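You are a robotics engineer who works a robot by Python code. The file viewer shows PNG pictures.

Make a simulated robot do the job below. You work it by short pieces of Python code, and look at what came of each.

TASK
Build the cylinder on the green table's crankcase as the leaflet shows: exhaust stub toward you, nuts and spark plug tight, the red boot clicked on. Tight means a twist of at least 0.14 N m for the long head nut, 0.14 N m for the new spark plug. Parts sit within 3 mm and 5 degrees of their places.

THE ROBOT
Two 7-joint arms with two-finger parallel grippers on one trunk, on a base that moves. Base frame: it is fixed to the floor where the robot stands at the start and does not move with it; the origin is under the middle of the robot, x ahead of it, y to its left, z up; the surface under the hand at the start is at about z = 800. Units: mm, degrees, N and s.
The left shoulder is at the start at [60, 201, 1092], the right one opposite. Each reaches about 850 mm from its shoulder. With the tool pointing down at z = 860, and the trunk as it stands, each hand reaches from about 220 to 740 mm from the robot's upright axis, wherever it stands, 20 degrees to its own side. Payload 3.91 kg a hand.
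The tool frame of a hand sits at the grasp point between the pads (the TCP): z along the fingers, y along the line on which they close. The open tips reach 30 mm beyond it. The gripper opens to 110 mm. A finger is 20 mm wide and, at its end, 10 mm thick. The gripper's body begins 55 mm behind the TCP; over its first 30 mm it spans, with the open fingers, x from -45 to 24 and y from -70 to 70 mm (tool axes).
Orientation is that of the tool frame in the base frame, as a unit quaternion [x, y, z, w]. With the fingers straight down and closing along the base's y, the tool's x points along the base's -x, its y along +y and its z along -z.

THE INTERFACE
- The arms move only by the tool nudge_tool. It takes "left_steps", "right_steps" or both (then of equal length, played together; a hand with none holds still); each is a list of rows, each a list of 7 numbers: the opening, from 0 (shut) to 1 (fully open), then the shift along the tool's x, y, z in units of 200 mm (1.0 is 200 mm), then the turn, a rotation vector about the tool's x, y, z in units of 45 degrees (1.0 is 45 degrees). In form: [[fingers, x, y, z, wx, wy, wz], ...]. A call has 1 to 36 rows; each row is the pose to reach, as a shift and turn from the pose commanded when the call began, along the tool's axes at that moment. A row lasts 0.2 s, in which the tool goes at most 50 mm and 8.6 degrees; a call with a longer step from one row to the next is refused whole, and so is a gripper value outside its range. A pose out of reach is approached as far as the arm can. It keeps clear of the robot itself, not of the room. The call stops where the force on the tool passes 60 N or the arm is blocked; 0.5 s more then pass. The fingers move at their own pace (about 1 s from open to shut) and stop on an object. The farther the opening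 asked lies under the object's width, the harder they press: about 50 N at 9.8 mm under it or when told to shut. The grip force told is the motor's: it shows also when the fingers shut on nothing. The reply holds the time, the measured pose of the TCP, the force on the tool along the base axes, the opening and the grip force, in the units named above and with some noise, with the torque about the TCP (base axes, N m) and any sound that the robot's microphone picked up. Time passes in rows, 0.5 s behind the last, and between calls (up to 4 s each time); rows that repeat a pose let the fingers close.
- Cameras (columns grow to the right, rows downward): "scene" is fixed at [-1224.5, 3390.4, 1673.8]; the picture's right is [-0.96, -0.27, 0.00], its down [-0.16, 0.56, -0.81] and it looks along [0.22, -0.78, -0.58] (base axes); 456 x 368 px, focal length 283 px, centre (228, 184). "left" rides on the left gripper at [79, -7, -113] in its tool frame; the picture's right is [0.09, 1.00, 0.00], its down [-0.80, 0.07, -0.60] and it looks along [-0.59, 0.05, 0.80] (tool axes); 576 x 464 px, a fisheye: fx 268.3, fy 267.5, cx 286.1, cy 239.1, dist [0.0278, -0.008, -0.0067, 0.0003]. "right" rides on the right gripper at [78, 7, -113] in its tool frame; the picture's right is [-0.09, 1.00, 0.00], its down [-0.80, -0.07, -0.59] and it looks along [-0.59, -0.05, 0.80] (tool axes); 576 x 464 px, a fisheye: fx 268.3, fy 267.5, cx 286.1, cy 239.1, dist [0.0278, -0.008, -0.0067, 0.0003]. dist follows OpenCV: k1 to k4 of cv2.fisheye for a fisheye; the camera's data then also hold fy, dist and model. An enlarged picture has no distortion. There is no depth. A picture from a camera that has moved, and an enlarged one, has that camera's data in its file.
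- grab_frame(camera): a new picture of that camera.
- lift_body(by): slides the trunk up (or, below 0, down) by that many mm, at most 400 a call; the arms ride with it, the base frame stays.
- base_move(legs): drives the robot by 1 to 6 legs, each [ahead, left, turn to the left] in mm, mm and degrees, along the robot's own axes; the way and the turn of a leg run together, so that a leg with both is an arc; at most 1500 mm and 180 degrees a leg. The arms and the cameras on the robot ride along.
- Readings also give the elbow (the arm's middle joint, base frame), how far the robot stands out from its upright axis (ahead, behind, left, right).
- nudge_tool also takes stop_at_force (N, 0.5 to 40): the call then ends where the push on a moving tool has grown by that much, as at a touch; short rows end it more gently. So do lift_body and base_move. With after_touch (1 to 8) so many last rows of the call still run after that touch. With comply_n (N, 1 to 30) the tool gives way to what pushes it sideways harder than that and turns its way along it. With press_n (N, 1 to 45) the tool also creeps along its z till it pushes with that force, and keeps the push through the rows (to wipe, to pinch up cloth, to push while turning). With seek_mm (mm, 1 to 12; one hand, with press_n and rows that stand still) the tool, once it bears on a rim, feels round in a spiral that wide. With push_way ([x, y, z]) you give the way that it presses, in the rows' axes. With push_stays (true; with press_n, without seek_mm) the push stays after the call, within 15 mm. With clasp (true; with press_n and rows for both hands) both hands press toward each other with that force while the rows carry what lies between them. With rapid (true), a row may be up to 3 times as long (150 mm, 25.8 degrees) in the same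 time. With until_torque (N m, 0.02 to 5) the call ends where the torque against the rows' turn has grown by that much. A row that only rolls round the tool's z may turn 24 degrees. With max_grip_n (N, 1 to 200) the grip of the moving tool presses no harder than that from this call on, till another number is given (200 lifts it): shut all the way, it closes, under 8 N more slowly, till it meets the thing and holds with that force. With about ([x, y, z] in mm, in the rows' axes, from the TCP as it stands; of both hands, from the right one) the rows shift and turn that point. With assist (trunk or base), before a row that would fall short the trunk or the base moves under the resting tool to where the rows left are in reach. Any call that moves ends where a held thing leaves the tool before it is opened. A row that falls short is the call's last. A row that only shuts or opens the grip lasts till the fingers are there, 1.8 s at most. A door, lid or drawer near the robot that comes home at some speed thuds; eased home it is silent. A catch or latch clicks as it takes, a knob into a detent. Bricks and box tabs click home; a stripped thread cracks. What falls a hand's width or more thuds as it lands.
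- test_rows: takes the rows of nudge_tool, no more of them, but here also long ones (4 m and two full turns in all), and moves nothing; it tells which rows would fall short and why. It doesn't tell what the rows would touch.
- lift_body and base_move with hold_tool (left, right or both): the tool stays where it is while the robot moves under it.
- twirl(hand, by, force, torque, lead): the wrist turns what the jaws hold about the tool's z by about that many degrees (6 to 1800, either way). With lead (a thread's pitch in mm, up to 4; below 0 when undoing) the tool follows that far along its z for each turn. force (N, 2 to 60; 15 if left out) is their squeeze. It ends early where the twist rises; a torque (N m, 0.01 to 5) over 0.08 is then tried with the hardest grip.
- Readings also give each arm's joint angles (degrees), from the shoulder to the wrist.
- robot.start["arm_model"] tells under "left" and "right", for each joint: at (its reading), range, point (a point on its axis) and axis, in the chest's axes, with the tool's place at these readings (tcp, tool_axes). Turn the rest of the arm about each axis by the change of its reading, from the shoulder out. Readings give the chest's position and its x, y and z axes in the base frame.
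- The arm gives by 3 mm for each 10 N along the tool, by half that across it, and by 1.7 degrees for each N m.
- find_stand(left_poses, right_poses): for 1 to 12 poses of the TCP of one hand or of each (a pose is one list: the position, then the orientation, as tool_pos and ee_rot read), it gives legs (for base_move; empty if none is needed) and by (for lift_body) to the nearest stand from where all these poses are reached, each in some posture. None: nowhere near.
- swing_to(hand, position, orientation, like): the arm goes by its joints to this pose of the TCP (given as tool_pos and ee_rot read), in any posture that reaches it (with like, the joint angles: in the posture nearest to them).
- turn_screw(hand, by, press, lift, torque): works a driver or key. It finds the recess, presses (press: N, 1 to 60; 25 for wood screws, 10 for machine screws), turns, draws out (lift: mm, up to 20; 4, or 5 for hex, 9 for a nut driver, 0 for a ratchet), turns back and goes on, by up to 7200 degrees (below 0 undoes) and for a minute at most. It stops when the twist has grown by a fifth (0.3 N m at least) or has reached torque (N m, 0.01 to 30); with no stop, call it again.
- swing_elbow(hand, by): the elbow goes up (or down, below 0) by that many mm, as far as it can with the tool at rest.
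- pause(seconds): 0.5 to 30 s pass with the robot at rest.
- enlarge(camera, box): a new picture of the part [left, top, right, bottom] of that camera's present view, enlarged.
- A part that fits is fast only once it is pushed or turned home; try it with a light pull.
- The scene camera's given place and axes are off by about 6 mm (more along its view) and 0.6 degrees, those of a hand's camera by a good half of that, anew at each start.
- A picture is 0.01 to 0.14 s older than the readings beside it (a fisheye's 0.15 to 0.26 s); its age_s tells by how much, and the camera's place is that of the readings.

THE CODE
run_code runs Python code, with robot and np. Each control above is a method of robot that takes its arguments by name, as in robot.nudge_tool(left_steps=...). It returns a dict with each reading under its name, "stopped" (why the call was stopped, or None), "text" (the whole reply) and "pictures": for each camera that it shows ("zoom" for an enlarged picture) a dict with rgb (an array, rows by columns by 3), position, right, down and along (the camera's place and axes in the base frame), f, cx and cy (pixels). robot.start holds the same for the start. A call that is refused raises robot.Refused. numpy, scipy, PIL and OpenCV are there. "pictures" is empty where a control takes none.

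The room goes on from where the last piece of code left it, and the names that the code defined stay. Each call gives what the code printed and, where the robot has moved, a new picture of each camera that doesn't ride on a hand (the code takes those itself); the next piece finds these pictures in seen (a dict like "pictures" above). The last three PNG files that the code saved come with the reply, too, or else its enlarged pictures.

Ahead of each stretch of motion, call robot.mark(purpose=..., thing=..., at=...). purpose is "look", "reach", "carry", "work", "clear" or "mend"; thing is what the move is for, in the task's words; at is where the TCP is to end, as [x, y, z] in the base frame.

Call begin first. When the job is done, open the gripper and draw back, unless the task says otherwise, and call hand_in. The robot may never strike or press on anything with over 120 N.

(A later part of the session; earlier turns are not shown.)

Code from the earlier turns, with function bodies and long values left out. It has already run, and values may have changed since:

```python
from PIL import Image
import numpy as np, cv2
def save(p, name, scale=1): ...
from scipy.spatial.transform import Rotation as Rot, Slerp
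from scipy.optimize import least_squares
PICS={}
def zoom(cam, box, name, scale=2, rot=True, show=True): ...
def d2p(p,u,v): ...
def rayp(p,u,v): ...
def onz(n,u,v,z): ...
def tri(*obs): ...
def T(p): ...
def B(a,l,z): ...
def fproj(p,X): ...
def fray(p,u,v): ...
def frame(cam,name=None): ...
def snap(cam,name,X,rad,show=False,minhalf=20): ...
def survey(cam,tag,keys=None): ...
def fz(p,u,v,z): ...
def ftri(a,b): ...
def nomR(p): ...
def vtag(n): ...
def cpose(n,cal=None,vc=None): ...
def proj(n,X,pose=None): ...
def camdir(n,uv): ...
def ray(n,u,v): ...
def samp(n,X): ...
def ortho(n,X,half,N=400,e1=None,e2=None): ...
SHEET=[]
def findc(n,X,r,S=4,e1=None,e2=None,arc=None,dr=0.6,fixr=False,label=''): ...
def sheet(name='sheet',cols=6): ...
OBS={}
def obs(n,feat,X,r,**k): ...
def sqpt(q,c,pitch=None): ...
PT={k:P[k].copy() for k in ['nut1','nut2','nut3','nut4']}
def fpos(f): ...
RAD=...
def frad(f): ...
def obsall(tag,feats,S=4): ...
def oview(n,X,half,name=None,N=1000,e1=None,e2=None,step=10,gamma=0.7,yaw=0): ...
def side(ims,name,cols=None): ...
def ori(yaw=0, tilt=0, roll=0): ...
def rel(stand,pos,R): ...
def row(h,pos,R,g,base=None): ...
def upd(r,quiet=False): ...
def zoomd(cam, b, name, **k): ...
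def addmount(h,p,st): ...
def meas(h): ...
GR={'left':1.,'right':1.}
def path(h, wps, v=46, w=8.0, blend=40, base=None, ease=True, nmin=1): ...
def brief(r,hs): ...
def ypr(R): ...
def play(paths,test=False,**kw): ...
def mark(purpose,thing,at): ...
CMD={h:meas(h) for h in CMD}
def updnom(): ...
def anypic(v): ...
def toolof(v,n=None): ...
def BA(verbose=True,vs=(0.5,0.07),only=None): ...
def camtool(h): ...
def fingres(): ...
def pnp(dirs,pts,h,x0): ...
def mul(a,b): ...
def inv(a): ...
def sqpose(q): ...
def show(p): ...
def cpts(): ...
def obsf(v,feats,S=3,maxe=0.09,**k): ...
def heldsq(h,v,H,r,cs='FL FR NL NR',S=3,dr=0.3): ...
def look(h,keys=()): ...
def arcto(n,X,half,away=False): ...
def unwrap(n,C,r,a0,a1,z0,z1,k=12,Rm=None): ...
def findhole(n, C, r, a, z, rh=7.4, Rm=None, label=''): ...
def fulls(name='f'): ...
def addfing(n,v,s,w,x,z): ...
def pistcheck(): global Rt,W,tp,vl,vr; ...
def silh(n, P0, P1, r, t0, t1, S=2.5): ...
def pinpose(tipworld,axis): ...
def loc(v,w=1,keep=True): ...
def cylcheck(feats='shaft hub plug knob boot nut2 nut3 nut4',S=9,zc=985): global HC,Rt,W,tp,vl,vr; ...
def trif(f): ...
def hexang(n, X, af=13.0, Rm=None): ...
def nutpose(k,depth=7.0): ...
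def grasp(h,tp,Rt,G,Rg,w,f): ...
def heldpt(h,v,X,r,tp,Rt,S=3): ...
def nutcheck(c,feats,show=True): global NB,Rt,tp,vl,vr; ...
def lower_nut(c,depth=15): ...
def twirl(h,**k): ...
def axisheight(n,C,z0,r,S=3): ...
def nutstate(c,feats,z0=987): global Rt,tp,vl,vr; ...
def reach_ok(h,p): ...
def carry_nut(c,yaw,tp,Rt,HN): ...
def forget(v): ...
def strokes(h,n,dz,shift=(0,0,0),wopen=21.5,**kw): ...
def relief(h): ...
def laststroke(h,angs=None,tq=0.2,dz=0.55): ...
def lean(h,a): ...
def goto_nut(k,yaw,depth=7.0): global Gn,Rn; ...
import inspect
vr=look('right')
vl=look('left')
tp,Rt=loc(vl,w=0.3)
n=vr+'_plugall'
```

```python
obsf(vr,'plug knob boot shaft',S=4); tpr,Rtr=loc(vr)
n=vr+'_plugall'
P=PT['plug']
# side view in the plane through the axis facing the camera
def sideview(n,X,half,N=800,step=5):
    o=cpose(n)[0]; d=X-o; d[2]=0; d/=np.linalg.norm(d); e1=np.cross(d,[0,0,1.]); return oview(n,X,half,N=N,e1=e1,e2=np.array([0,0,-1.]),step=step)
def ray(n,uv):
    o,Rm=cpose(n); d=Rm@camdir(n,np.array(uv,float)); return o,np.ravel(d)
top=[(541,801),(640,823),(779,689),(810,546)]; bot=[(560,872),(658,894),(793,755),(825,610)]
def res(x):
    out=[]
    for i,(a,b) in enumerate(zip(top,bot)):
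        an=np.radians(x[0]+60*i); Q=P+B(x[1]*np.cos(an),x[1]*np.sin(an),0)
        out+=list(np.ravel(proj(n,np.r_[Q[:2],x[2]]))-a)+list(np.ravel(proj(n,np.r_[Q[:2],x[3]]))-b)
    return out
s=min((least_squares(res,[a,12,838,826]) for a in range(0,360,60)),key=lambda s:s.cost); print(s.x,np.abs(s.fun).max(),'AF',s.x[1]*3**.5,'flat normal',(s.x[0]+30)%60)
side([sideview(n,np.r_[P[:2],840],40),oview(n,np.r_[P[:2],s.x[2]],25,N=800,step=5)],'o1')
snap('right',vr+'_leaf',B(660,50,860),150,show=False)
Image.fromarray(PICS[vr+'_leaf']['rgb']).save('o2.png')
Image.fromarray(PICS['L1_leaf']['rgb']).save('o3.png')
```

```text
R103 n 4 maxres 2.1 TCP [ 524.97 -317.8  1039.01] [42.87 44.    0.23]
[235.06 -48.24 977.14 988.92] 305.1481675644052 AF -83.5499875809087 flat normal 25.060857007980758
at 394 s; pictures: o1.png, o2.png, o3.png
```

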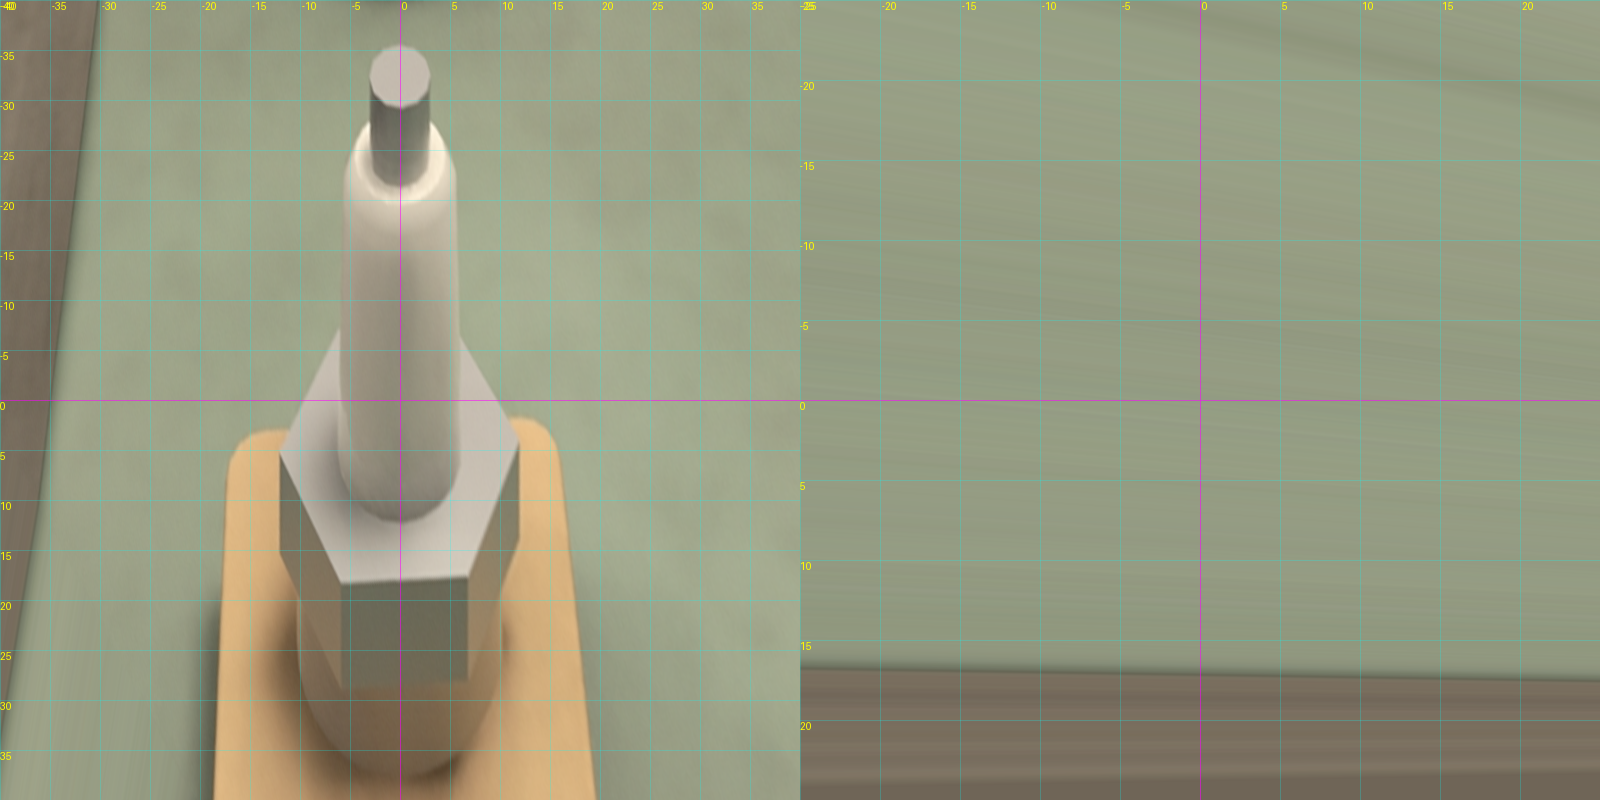

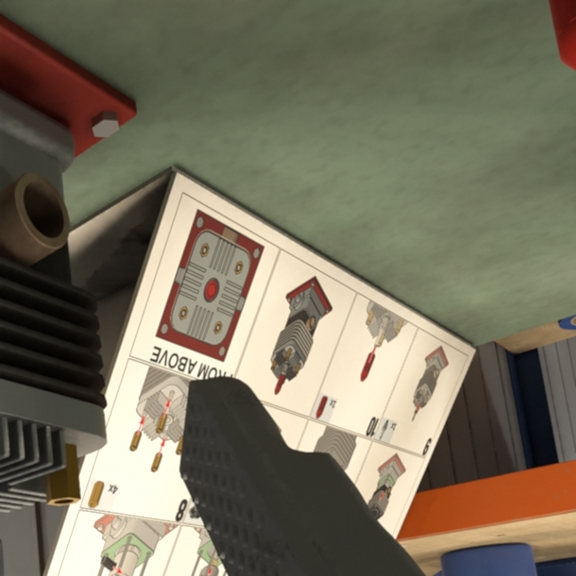

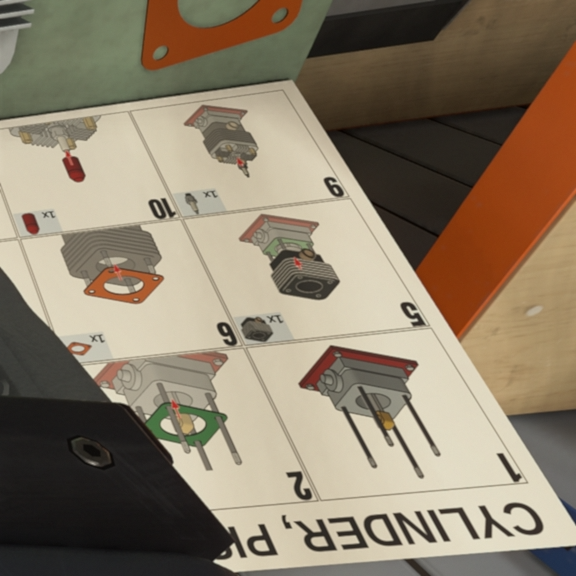

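```python
H_,W_=PICS[n]['rgb'].shape[:2]; print(H_,W_)
top=[(W_-x/2,H_-y/2) for x,y in [(541,801),(640,823),(779,689),(810,546)]]; bot=[(W_-x/2,H_-y/2) for x,y in [(560,872),(658,894),(793,755),(825,610)]]
s=min((least_squares(res,[a,12,838,826]) for a in range(0,360,60)),key=lambda s:s.cost); print(s.x,np.abs(s.fun).max(),'AF',s.x[1]*3**.5,'flat normal',(s.x[0]+30)%60)
HEX=s.x.copy()
side([oview(n,np.r_[P[:2],s.x[2]],25,N=800,step=5),oview(n,np.r_[P[:2],815],25,N=800,step=5)],'o1')
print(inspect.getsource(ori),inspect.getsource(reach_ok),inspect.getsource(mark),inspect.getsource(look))
print(T(CMD['right'][0]),ypr(CMD['right'][1]))
```

```text
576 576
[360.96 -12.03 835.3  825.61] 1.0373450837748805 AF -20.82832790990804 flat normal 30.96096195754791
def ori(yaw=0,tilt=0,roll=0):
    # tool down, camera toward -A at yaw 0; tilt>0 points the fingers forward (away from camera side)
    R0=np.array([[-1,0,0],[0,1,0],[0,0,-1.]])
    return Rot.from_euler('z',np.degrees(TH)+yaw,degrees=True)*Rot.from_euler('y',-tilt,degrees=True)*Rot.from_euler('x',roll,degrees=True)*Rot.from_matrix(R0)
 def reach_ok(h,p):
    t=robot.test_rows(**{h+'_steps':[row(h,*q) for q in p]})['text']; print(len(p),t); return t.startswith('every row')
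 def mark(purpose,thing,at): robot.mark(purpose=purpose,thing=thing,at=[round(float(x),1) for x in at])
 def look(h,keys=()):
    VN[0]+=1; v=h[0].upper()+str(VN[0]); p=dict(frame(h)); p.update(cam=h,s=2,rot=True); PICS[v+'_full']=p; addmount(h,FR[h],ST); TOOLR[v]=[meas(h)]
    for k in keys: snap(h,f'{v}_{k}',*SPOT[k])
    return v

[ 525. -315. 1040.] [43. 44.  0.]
at 394 s; pictures: o1.png
```

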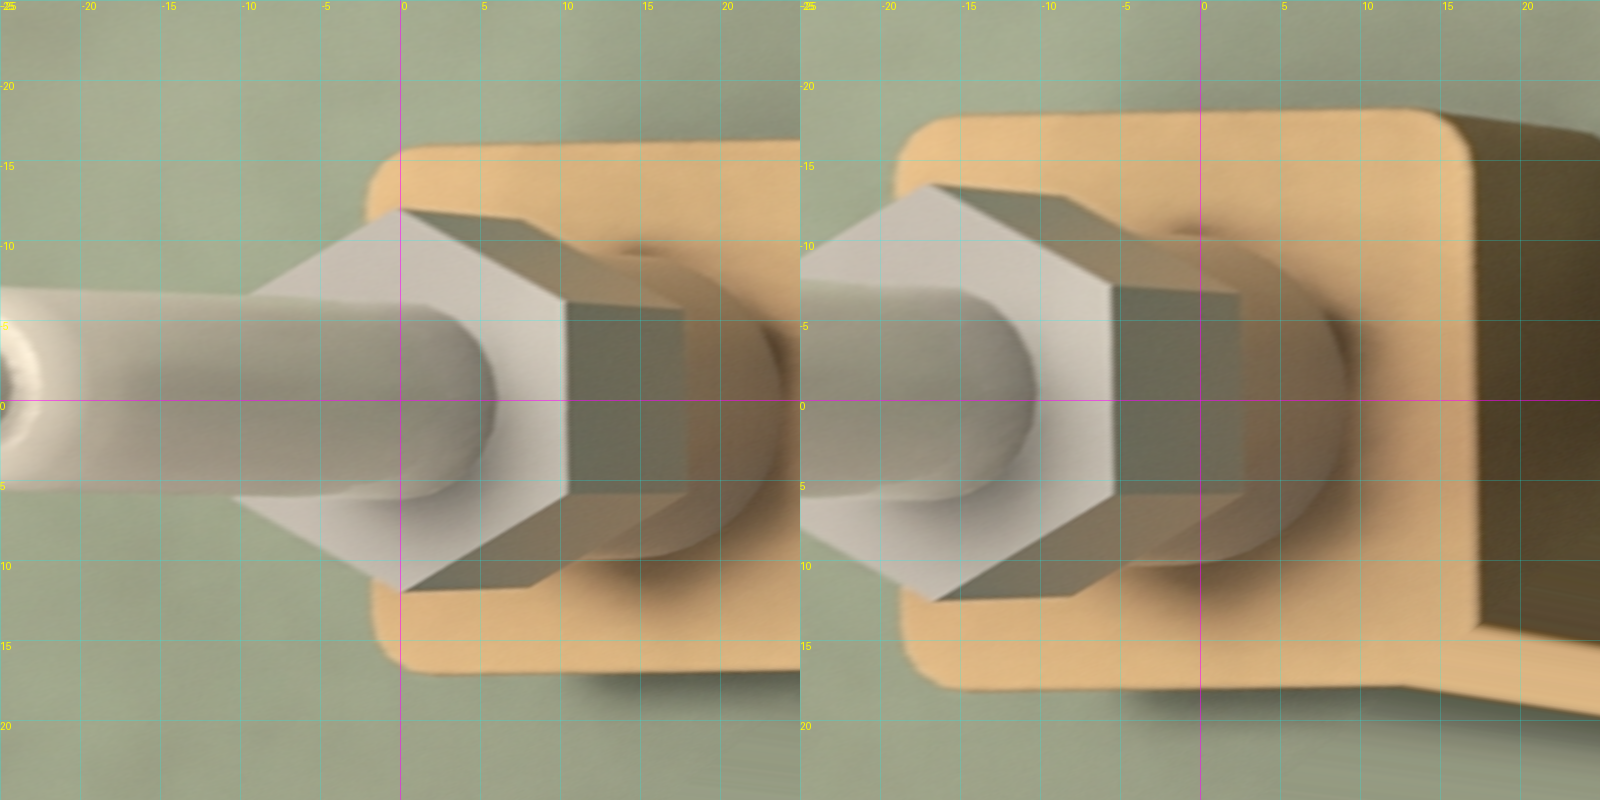

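```python
CMD['left']=(tp,Rot.from_euler('z',-1.35,degrees=True)*Rt); CMD['right']=(tpr,Rtr)
Gp=np.r_[PT['plug'][:2],826.2+29.4]; Rp=ori(61)
Gb=np.r_[PT['boot'][:2],812+29.4]; Rb=ori(-60)
g=24/110; GR['left']=g; R0=CMD['left'][1]
pl=[(tp,R0,g)]+[(tp+[0,0,d],R0,g) for d in (4,11)]
pl+=path('left',[(tp+[0,0,42],None,None),(B(560,-70,1035),ori(-108),40),(Gb+[0,0,110],Rb,42),(Gb+[0,0,48],None,None)],v=40,blend=30,base=pl[-1][:2])
pr=[(tpr,Rtr,GR['right'])]+path('right',[(B(455,-250,985),ori(56,12),50),(Gp+[0,0,80],Rp,38),(Gp+[0,0,56],None,None)],v=20,w=4.0,blend=20)
g0=GR['right']; GR['right']=38/110
pr+=path('right',[(Gp+[0,0,20],Rp,None)],v=10,base=pr[-1][:2]); GR['right']=g0
print(len(pl),len(pr))
for i in range(max(len(pl),len(pr))):
    a=pl[min(i,len(pl)-1)]; b=pr[min(i,len(pr)-1)]; print(i,T(a[0]).round(),ypr(a[1]).round(),round(a[2]*110),'|',T(b[0]).round(),ypr(b[1]).round(),round(b[2]*110))
play({'left':pl,'right':pr},test=True)
```

```text
20 23
0 [ 650. -203. 1010.] [-159.    0.    0.] 24 | [ 525. -318. 1039.] [43. 44.  0.] 100
1 [ 650. -203. 1014.] [-159.    0.    0.] 24 | [ 522. -315. 1037.] [44. 43.  0.] 98
2 [ 650. -203. 1021.] [-159.    0.    0.] 24 | [ 516. -309. 1032.] [45. 40. -0.] 93
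3 [ 650. -203. 1036.] [-159.    0.    0.] 24 | [ 508. -301. 1026.] [47. 36. -1.] 88
4 [ 644. -194. 1051.] [-156.    0.    0.] 25 | [ 500. -294. 1020.] [48. 33. -1.] 82
5 [ 630. -174. 1048.] [-148.    0.    0.] 27 | [ 492. -286. 1014.] [49. 29. -1.] 77
6 [ 616. -153. 1045.] [-140.    0.    0.] 30 | [ 485. -279. 1008.] [51. 26. -1.] 71
7 [ 603. -133. 1043.] [-132.    0.    0.] 32 | [ 477. -271. 1002.] [52. 22. -1.] 66
8 [ 589. -112. 1040.] [-124.    0.    0.] 35 | [ 469. -264.  996.] [54. 19. -1.] 60
9 [ 575.  -92. 1038.] [-116.    0.    0.] 37 | [ 462. -256.  990.] [55. 15. -0.] 55
10 [ 561.  -73. 1033.] [-109.    0.    0.] 40 | [ 454. -248.  981.] [56. 11. -0.] 49
11 [ 545.  -62. 1022.] [-101.   -0.    0.] 40 | [ 446. -238.  969.] [58.  8. -0.] 46
12 [ 530.  -54. 1008.] [-93.  -0.   0.] 41 | [ 438. -227.  956.] [59.  5. -0.] 43
13 [514. -46. 995.] [-85.  -0.   0.] 41 | [ 429. -217.  942.] [60.  2. -0.] 40
14 [498. -38. 981.] [-77.  -0.   0.] 41 | [ 426. -213.  928.] [61. -0.  0.] 38
15 [483. -30. 967.] [-69.  -0.   0.] 42 | [ 426. -212.  917.] [61. -0.  0.] 38
16 [469. -23. 950.] [-61.  -0.   0.] 42 | [ 426. -212.  912.] [61. -0.  0.] 38
17 [465. -21. 923.] [-60.  -0.   0.] 42 | [ 426. -212.  908.] [61. -0.  0.] 38
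18 [465. -21. 901.] [-60.  -0.   0.] 42 | [ 426. -212.  901.] [61. -0.  0.] 38
19 [465. -21. 889.] [-60.  -0.   0.] 42 | [ 426. -212.  891.] [61. -0.  0.] 38
20 [465. -21. 889.] [-60.  -0.   0.] 42 | [ 426. -212.  883.] [61. -0.  0.] 38
21 [465. -21. 889.] [-60.  -0.   0.] 42 | [ 426. -212.  878.] [61. -0.  0.] 38
22 [465. -21. 889.] [-60.  -0.   0.] 42 | [ 426. -212.  876.] [61. -0.  0.] 38
23 rows: every row is in reach
at 394 s; pictures: scene
```

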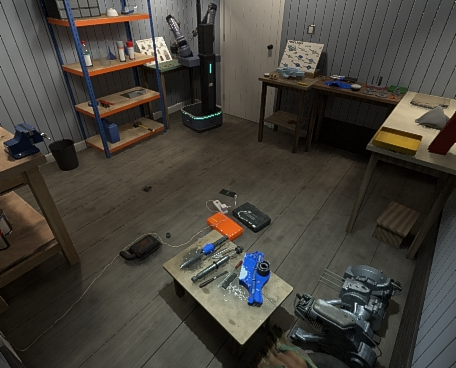

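```python
mark('reach','red boot',pl[-1][0]); r=play({'left':pl})
if not r['stopped']:
    g0=GR['right']
    pr=path('right',[(B(455,-250,985),ori(56,12),50),(Gp+[0,0,80],Rp,38),(Gp+[0,0,50],None,None)],v=30,w=6.0,blend=25)
    pr=pr[:-1]+[(Gp+[0,0,d],Rp,38/110) for d in (48,38,30,24,20)]
    print([round(q[0][2]) for q in pr])
    if reach_ok('right',pr): mark('reach','new spark plug',Gp); r=play({'right':pr},max_grip_n=25)
```

```text
t 399.8 stopped: None
  left T [463.33 -21.61 888.1 ] ypr [-60.05   0.08  -0.09] F [0.72 0.62 1.2 ] M [-0.01 -0.03 -0.02] w 40.8 gf 0.1
  >> ["left joints allow a turn about the tool's z of: [210.0, -260.0]", 'stops so far: 1, the hardest at 63 N']
[1036, 1029, 1020, 1012, 1003, 994, 984, 967, 948, 929, 913, 904, 894, 886, 880, 876]
16 every row is in reach
t 403.3 stopped: None
  right T [ 425.07 -212.    876.3 ] ypr [61.05 -0.11  0.04] F [ 0.   -0.54 -0.5 ] M [-0.03  0.03 -0.01] w 37.7 gf 0.0
  >> ["right joints allow a turn about the tool's z of: [290.0, -180.0]", 'stops so far: 1, the hardest at 63 N']
at 403 s; pictures: scene
```

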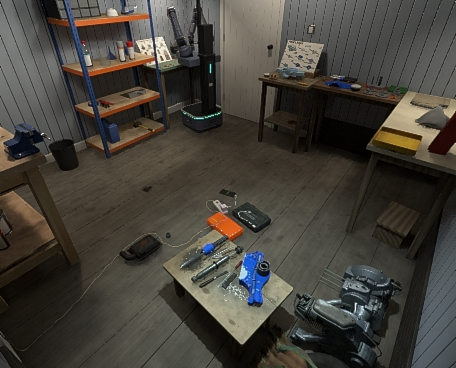

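```python
SHEET.clear(); vr=look('right'); vl=look('left'); fulls(); obsf(vr,'plug knob hub shaft',S=4); tpr,Rtr=loc(vr); obsf(vl,'boot knob',S=4); tp,Rt=loc(vl); sheet('s1'); print(T(Gp))
snap('right',vr+'_all',PT['plug']-[0,0,28],40,show=True);
```

```text
dropped knob 5.11 0.27
out of view shaft
R104 n 2 maxres 2.0 TCP [ 425.88 -212.55  876.95] [61.07 -0.02  0.04]
L105 n 2 maxres 1.6 TCP [464.6  -20.75 887.98] [-59.94   0.07  -0.04]
[ 425.67 -212.29  855.6 ]
at 403 s; pictures: f.png, s1.png, R104_all.png
```

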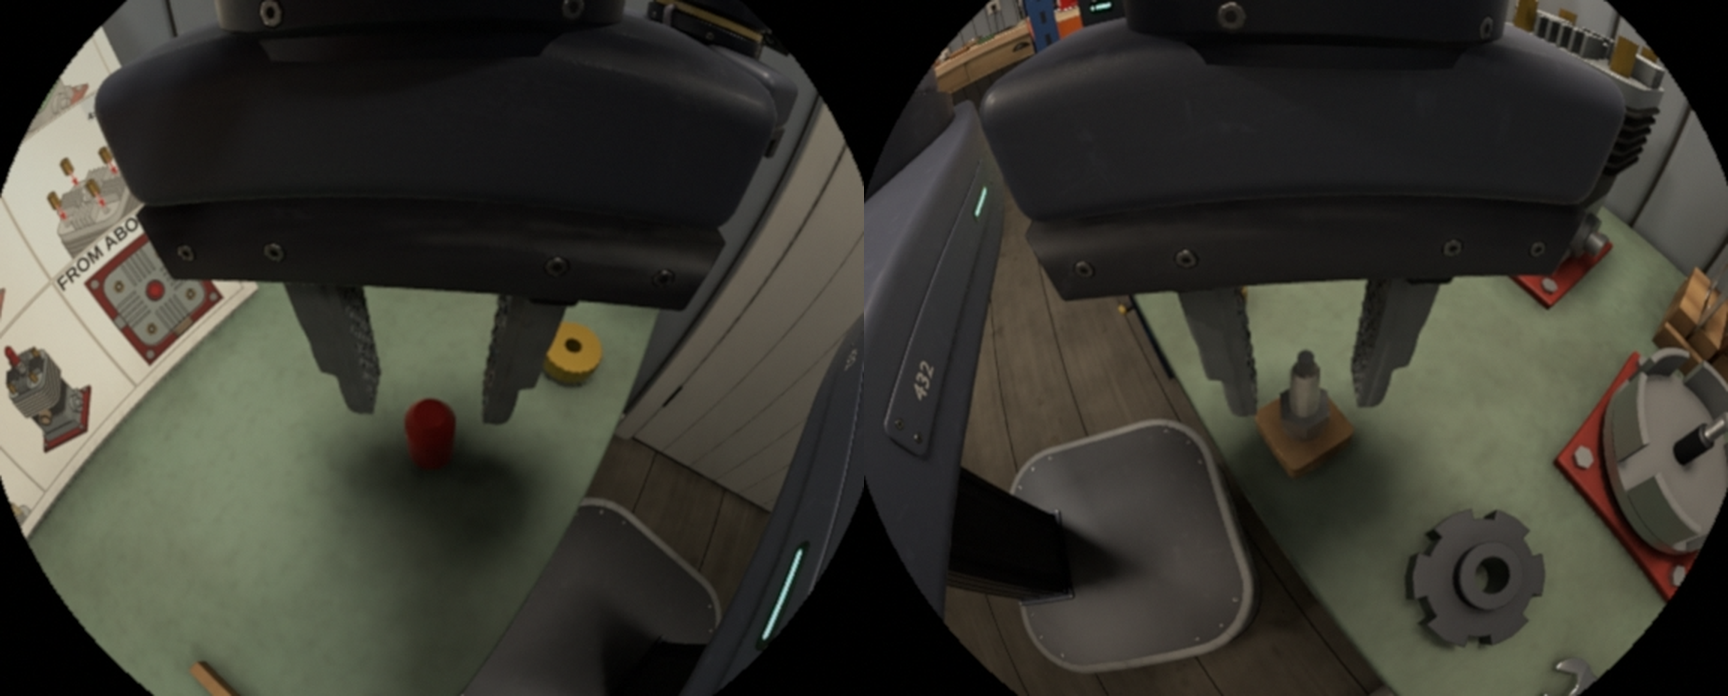

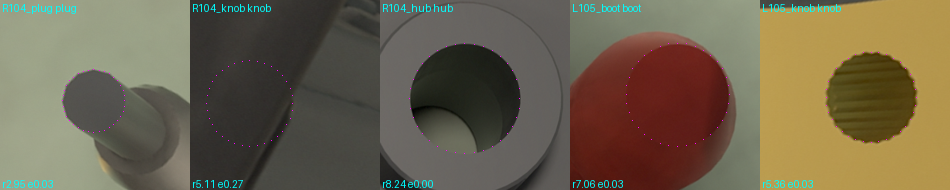

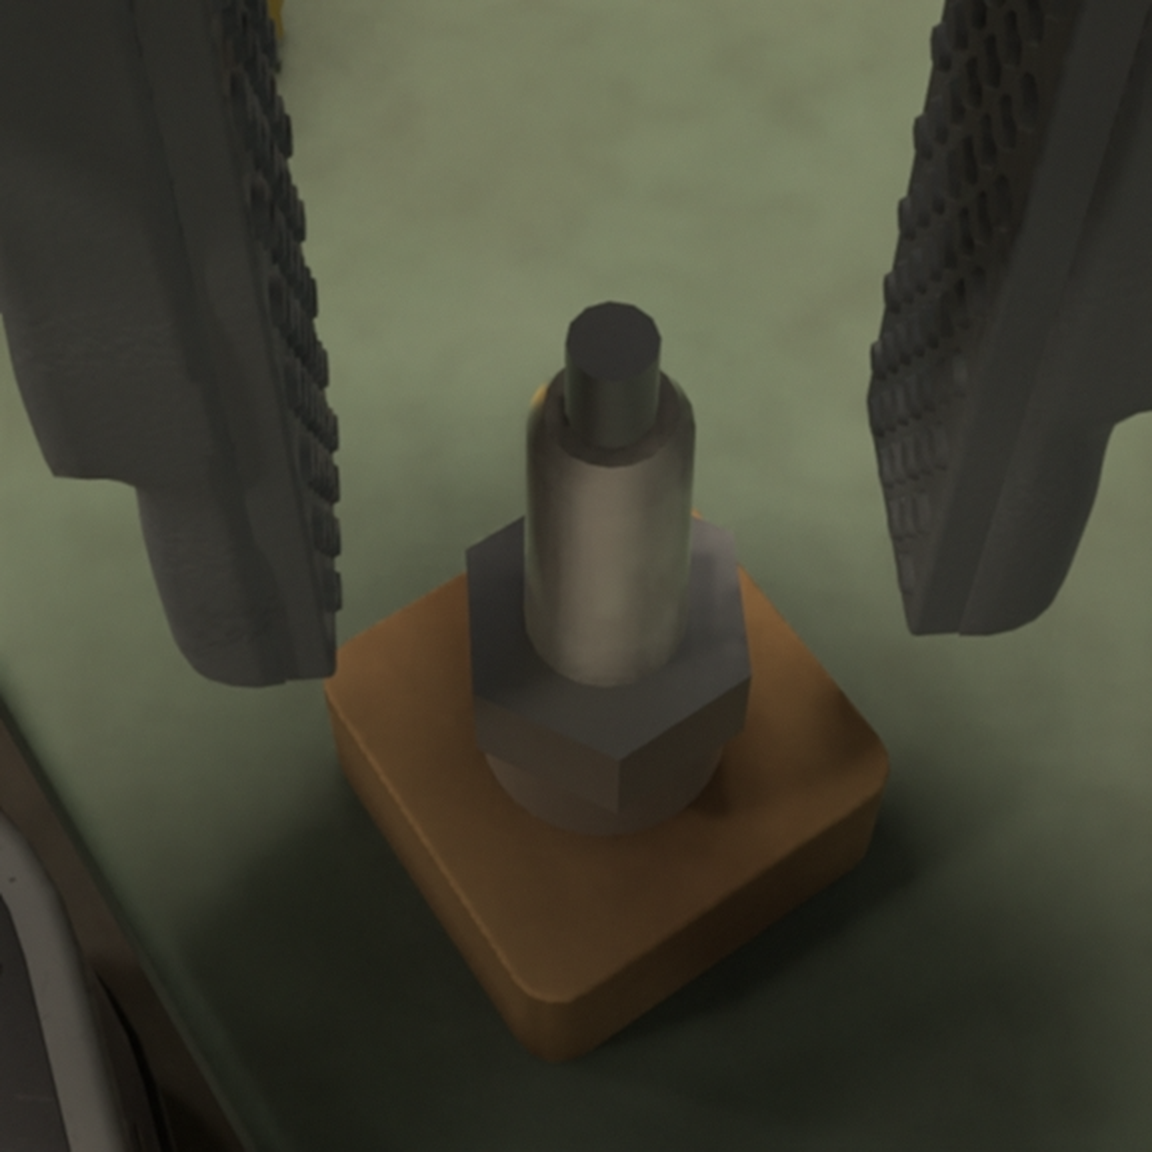

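```python
r=grasp('right',tpr,Rtr,Gp,Rp,32,25)
```

```text
t 406.1 stopped: None
  right T [ 425.41 -212.3   854.  ] ypr [61.01  0.36 -0.01] F [0.92 1.45 0.5 ] M [-0.01  0.01  0.02] w 20.0 gf 24.4
  >> ["right joints allow a turn about the tool's z of: [290.0, -180.0]", 'stops so far: 1, the hardest at 63 N']
at 406 s; pictures: scene
```

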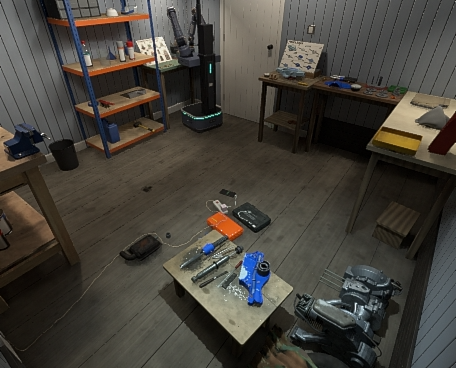

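```python
vr=look('right'); obsf(vr,'plug hub',S=3); tpr,Rtr=loc(vr,keep=False); HP=heldpt('right',vr,PT['plug'],3.0,tpr,Rtr); sheet('s1')
snap('right',vr+'_all',PT['plug']-[0,0,28],40,show=True);
```

```text
R106 n 2 maxres 1.0 TCP [ 426.09 -211.65  854.33] [61.02  0.33 -0.02]
in hand [  0.69   0.05 -18.  ] r 3.00 e 0.03 at [ 425.65 -212.32  872.33]
at 406 s; pictures: R106_held.png, s1.png, R106_all.png
```

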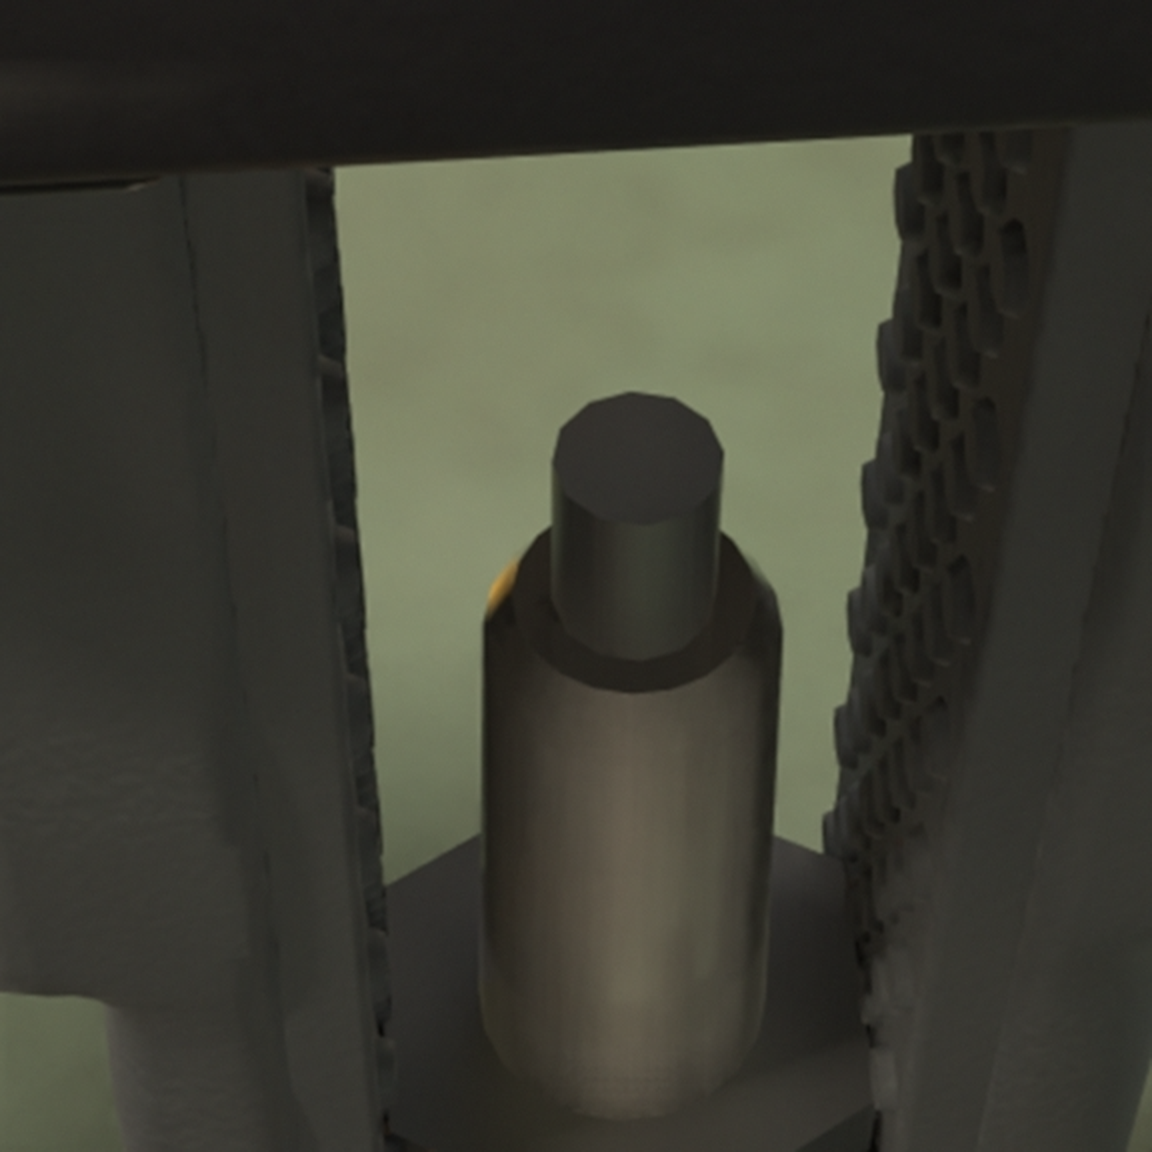

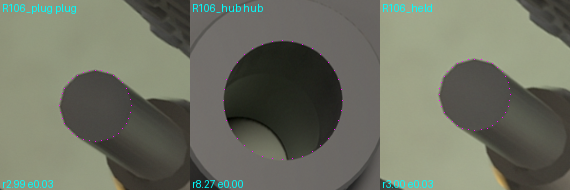

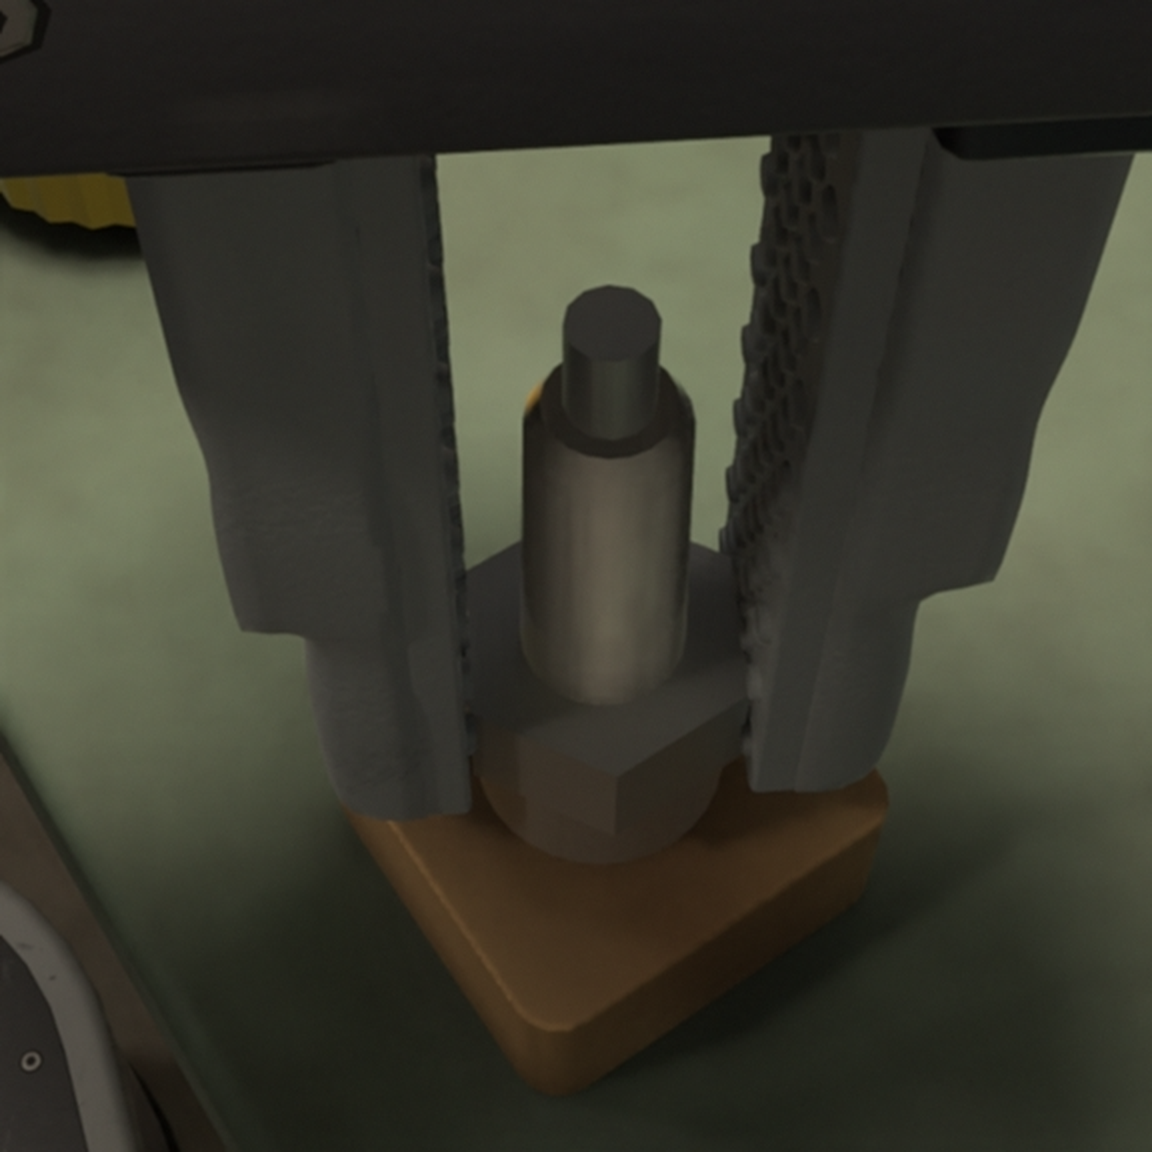

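```python
CMD['right']=(tpr,Rtr); PAX=Rtr.inv().apply([0,0,-1.])
mark('carry','new spark plug',PT['boss2']+[0,0,43])
r=play({'right':[(tpr+[0,0,d],Rtr,0.) for d in (2,6,11,17,25,36)]})
```

```text
t 407.8 stopped: None
  right T [ 424.64 -211.74  889.5 ] ypr [61.01  0.22 -0.08] F [-0.73  1.   -0.2 ] M [-0.02 -0.01 -0.03] w 20.0 gf 23.6
  >> ["right joints allow a turn about the tool's z of: [290.0, -170.0]", 'stops so far: 1, the hardest at 63 N']
at 408 s; pictures: scene
```

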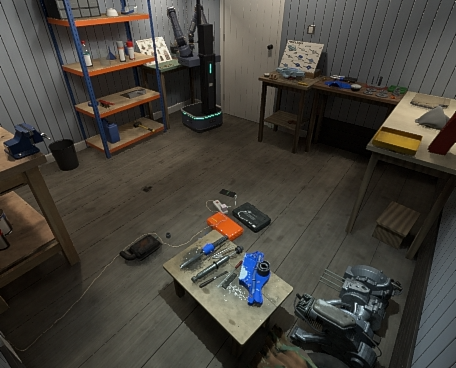

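```python
vr=look('right'); obsf(vr,'hub',S=3); tpr,Rtr=loc(vr,keep=False); X=tpr+Rtr.apply(HP); heldpt('right',vr,X,3.0,tpr,Rtr); SHEET.clear()
snap('right',vr+'_all',X-[0,0,45],32,show=True); sideview(vr+'_all',X-[0,0,56],32,N=900,step=4).save('o1.png')
```

```text
R107 n 1 maxres 1.1 TCP [ 424.87 -211.25  889.95] [61.02  0.25 -0.04]
in hand [  0.64   0.07 -18.  ] r 3.01 e 0.03 at [ 424.45 -211.84  907.95]
at 408 s; pictures: R107_held.png, R107_all.png, o1.png
```

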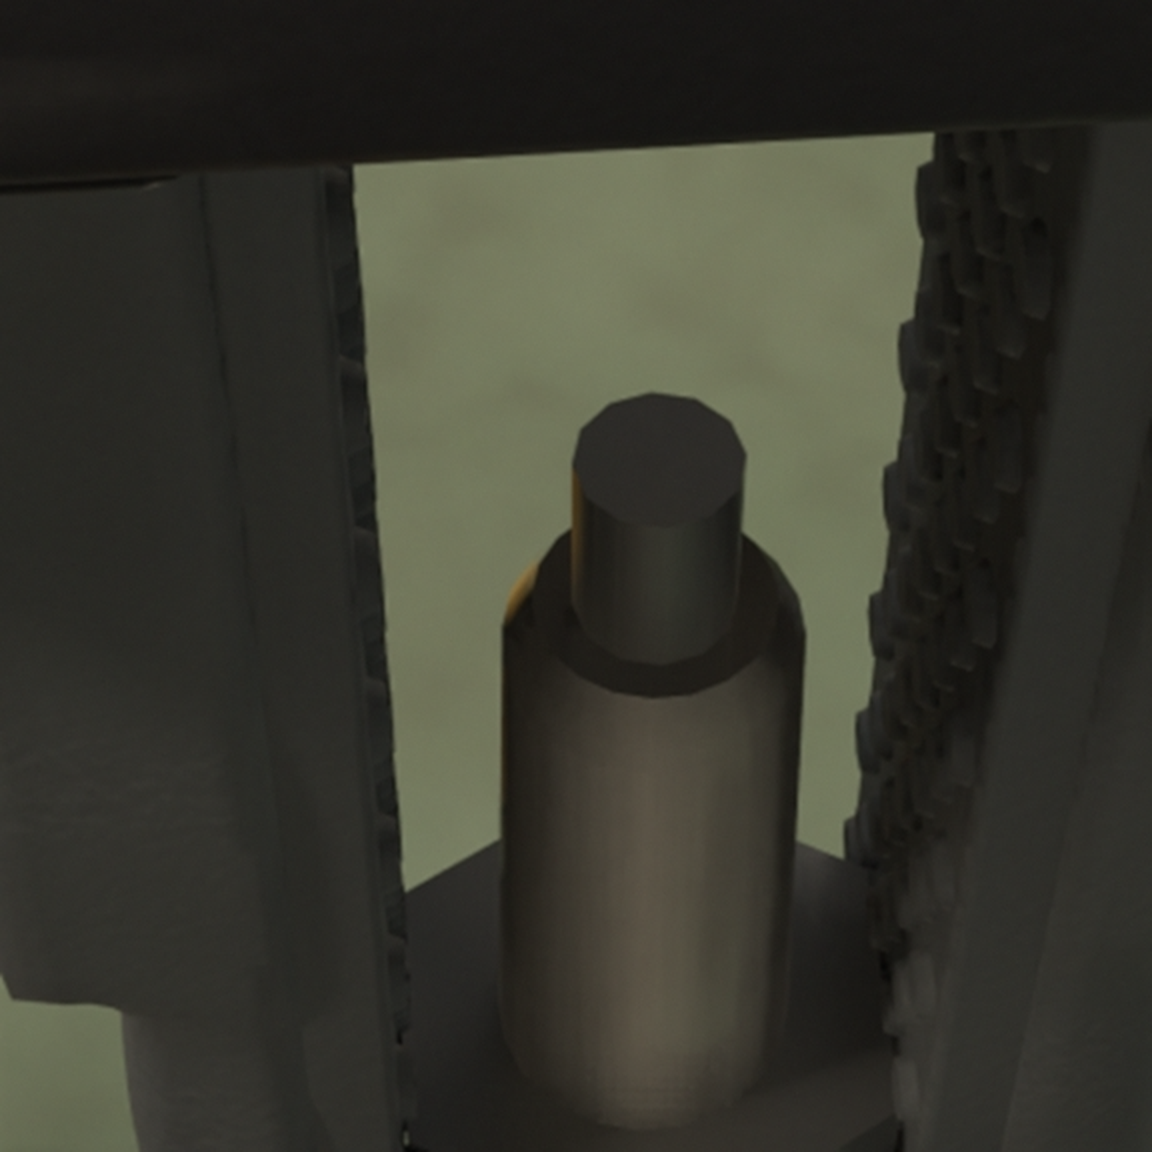

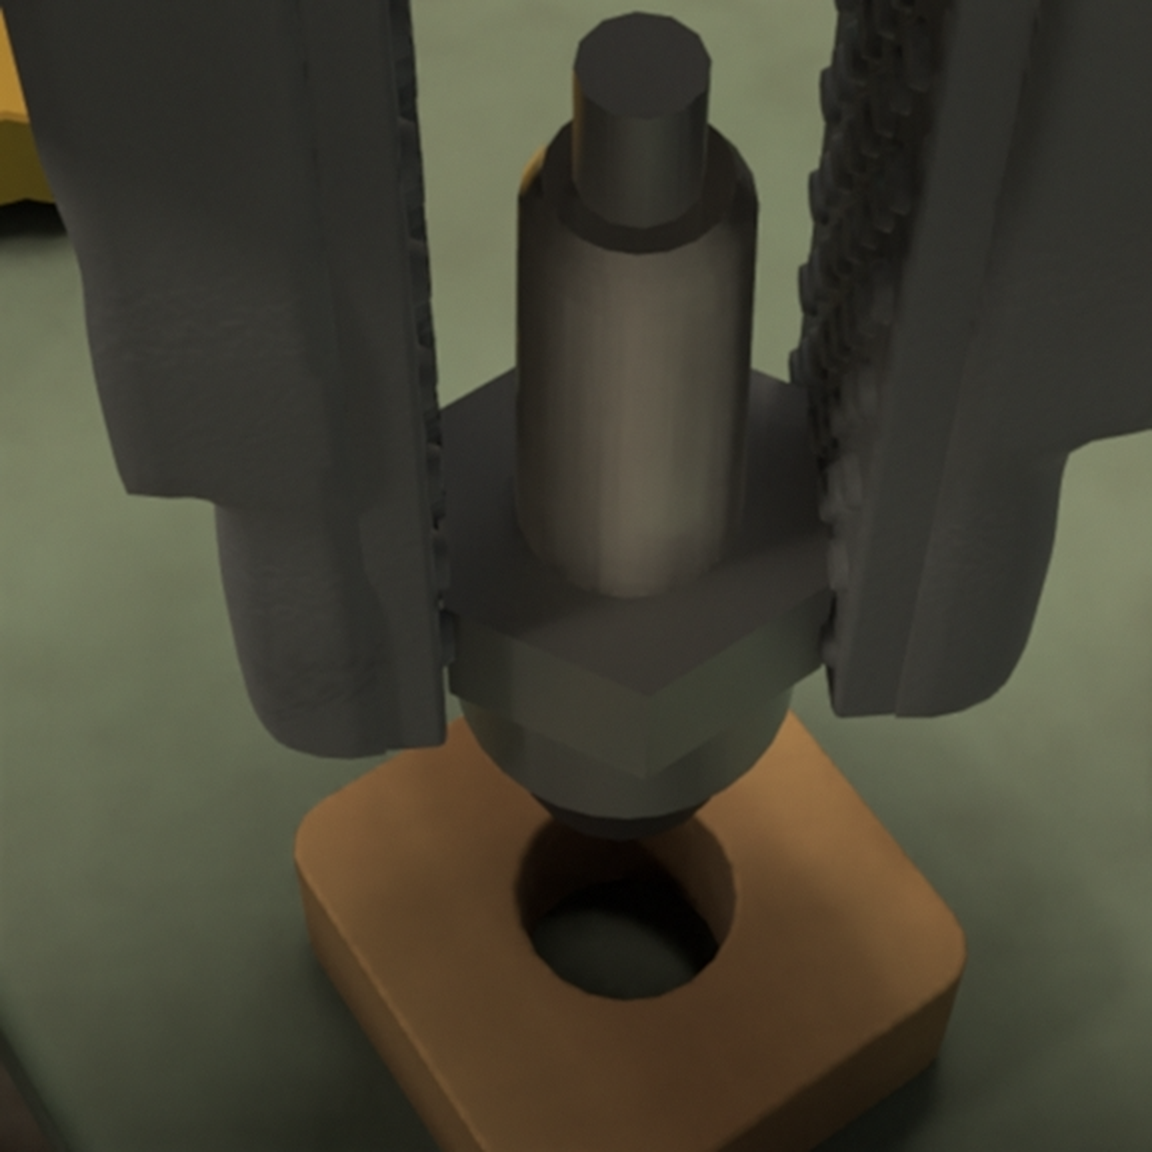

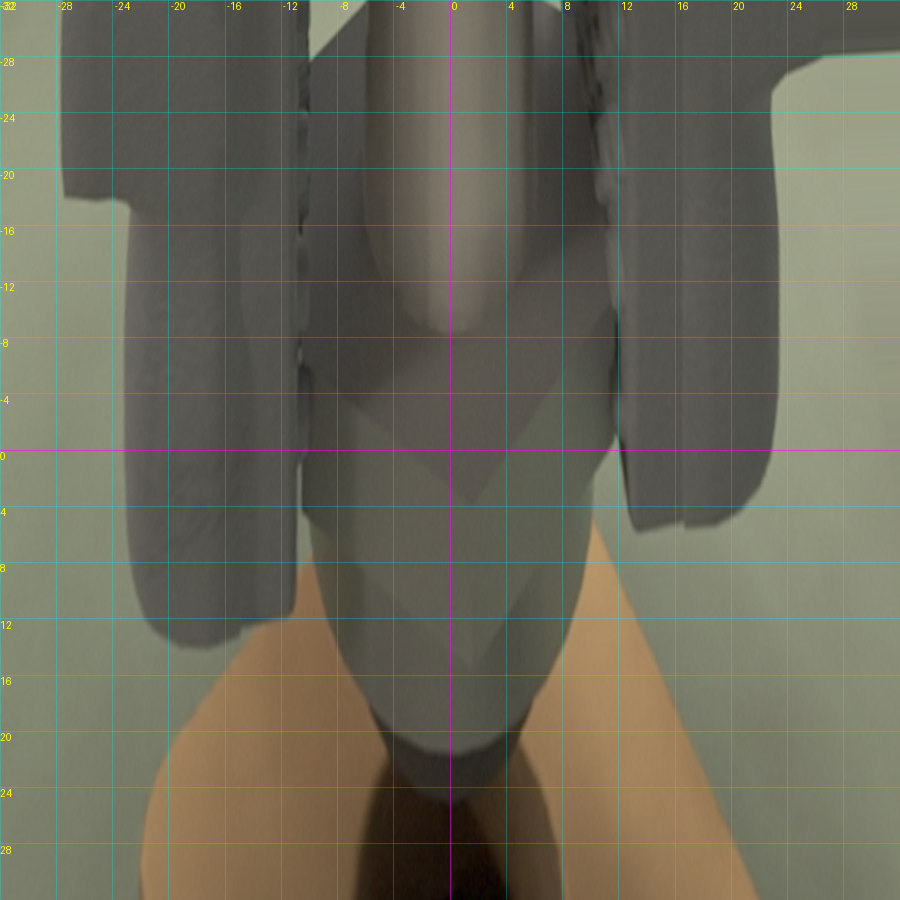

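```python
CMD['right']=(tpr,Rtr); Rg=ori(61,0.15)
tg=PT['boss2']+[0,0,7]-Rg.apply(HP+68*PAX)
pth=path('right',[(B(470,-206,1005),None,None),(B(585,-184,1066),Rg,None),(tg+[0,0,27],Rg,None)],v=40,blend=45)
pth+=path('right',[(tg,Rg,None)],v=11,base=pth[-1][:2])
print([tuple(T(q[0]).round().astype(int).tolist()) for q in pth])
if reach_ok('right',pth): r=play({'right':pth})
```

```text
[(430, -211, 903), (441, -209, 930), (454, -208, 964), (471, -205, 994), (495, -201, 1017), (526, -195, 1035), (557, -189, 1051), (590, -183, 1061), (624, -177, 1063), (655, -171, 1061), (675, -167, 1059), (685, -166, 1059), (685, -166, 1055), (685, -166, 1047), (685, -166, 1039), (685, -166, 1034), (685, -166, 1032)]
17 every row is in reach
t 411.5 stopped: None
  right T [ 685.52 -165.77 1030.5 ] ypr [61.01 -0.08 -0.22] F [ 0.5  -0.44 -1.  ] M [-0.01  0.01 -0.01] w 20.0 gf 23.6
  >> ["right joints allow a turn about the tool's z of: [250.0, -140.0]", 'stops so far: 1, the hardest at 63 N']
at 412 s; pictures: scene
```

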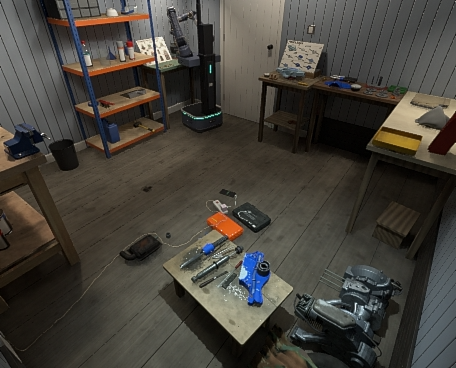

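```python
PT['nNR']=np.r_[fpos('stud.NR')[:2],986.32]; RAD['nNR']=4.3
PT['nFL']=np.r_[fpos('stud.FL')[:2],986.32]; RAD['nFL']=4.3
def plugcheck(feats='nNR nNL nFR shaft hub',full=False):
    global vr,tpr,Rtr,PB
    SHEET.clear(); vr=look('right')
    if full: frame('left'); fulls()
    obsf(vr,feats,S=4); tpr,Rtr=loc(vr,keep=False)
    X=tpr+Rtr.apply(HP); n=vr+'_held'; snap('right',n,X-[0,0,4],18); Y,rr,e=findc(n,X,3.0,S=2); print('in hand',Rtr.inv().apply(Y-tpr),'r %.2f e %.2f'%(rr,e))
    PB=Y+Rtr.apply(66*PAX); print('plug end - boss',T(PB-PT['boss2']),'top - boss axis',T(Y-PT['boss2'])); sheet('s1')
    snap('right',vr+'_all',X-[0,0,48],34,show=True)
plugcheck(full=True)
```

```text
out of view shaft
out of view hub
R108 n 3 maxres 1.6 TCP [ 686.31 -164.82 1031.84] [61.03 -0.11 -0.19]
in hand [  0.66   0.08 -18.  ] r 2.99 e 0.03
plug end - boss [1.21 0.47 9.34] top - boss axis [ 1.29  1.01 75.34]
at 412 s; pictures: f.png, s1.png, R108_all.png
```

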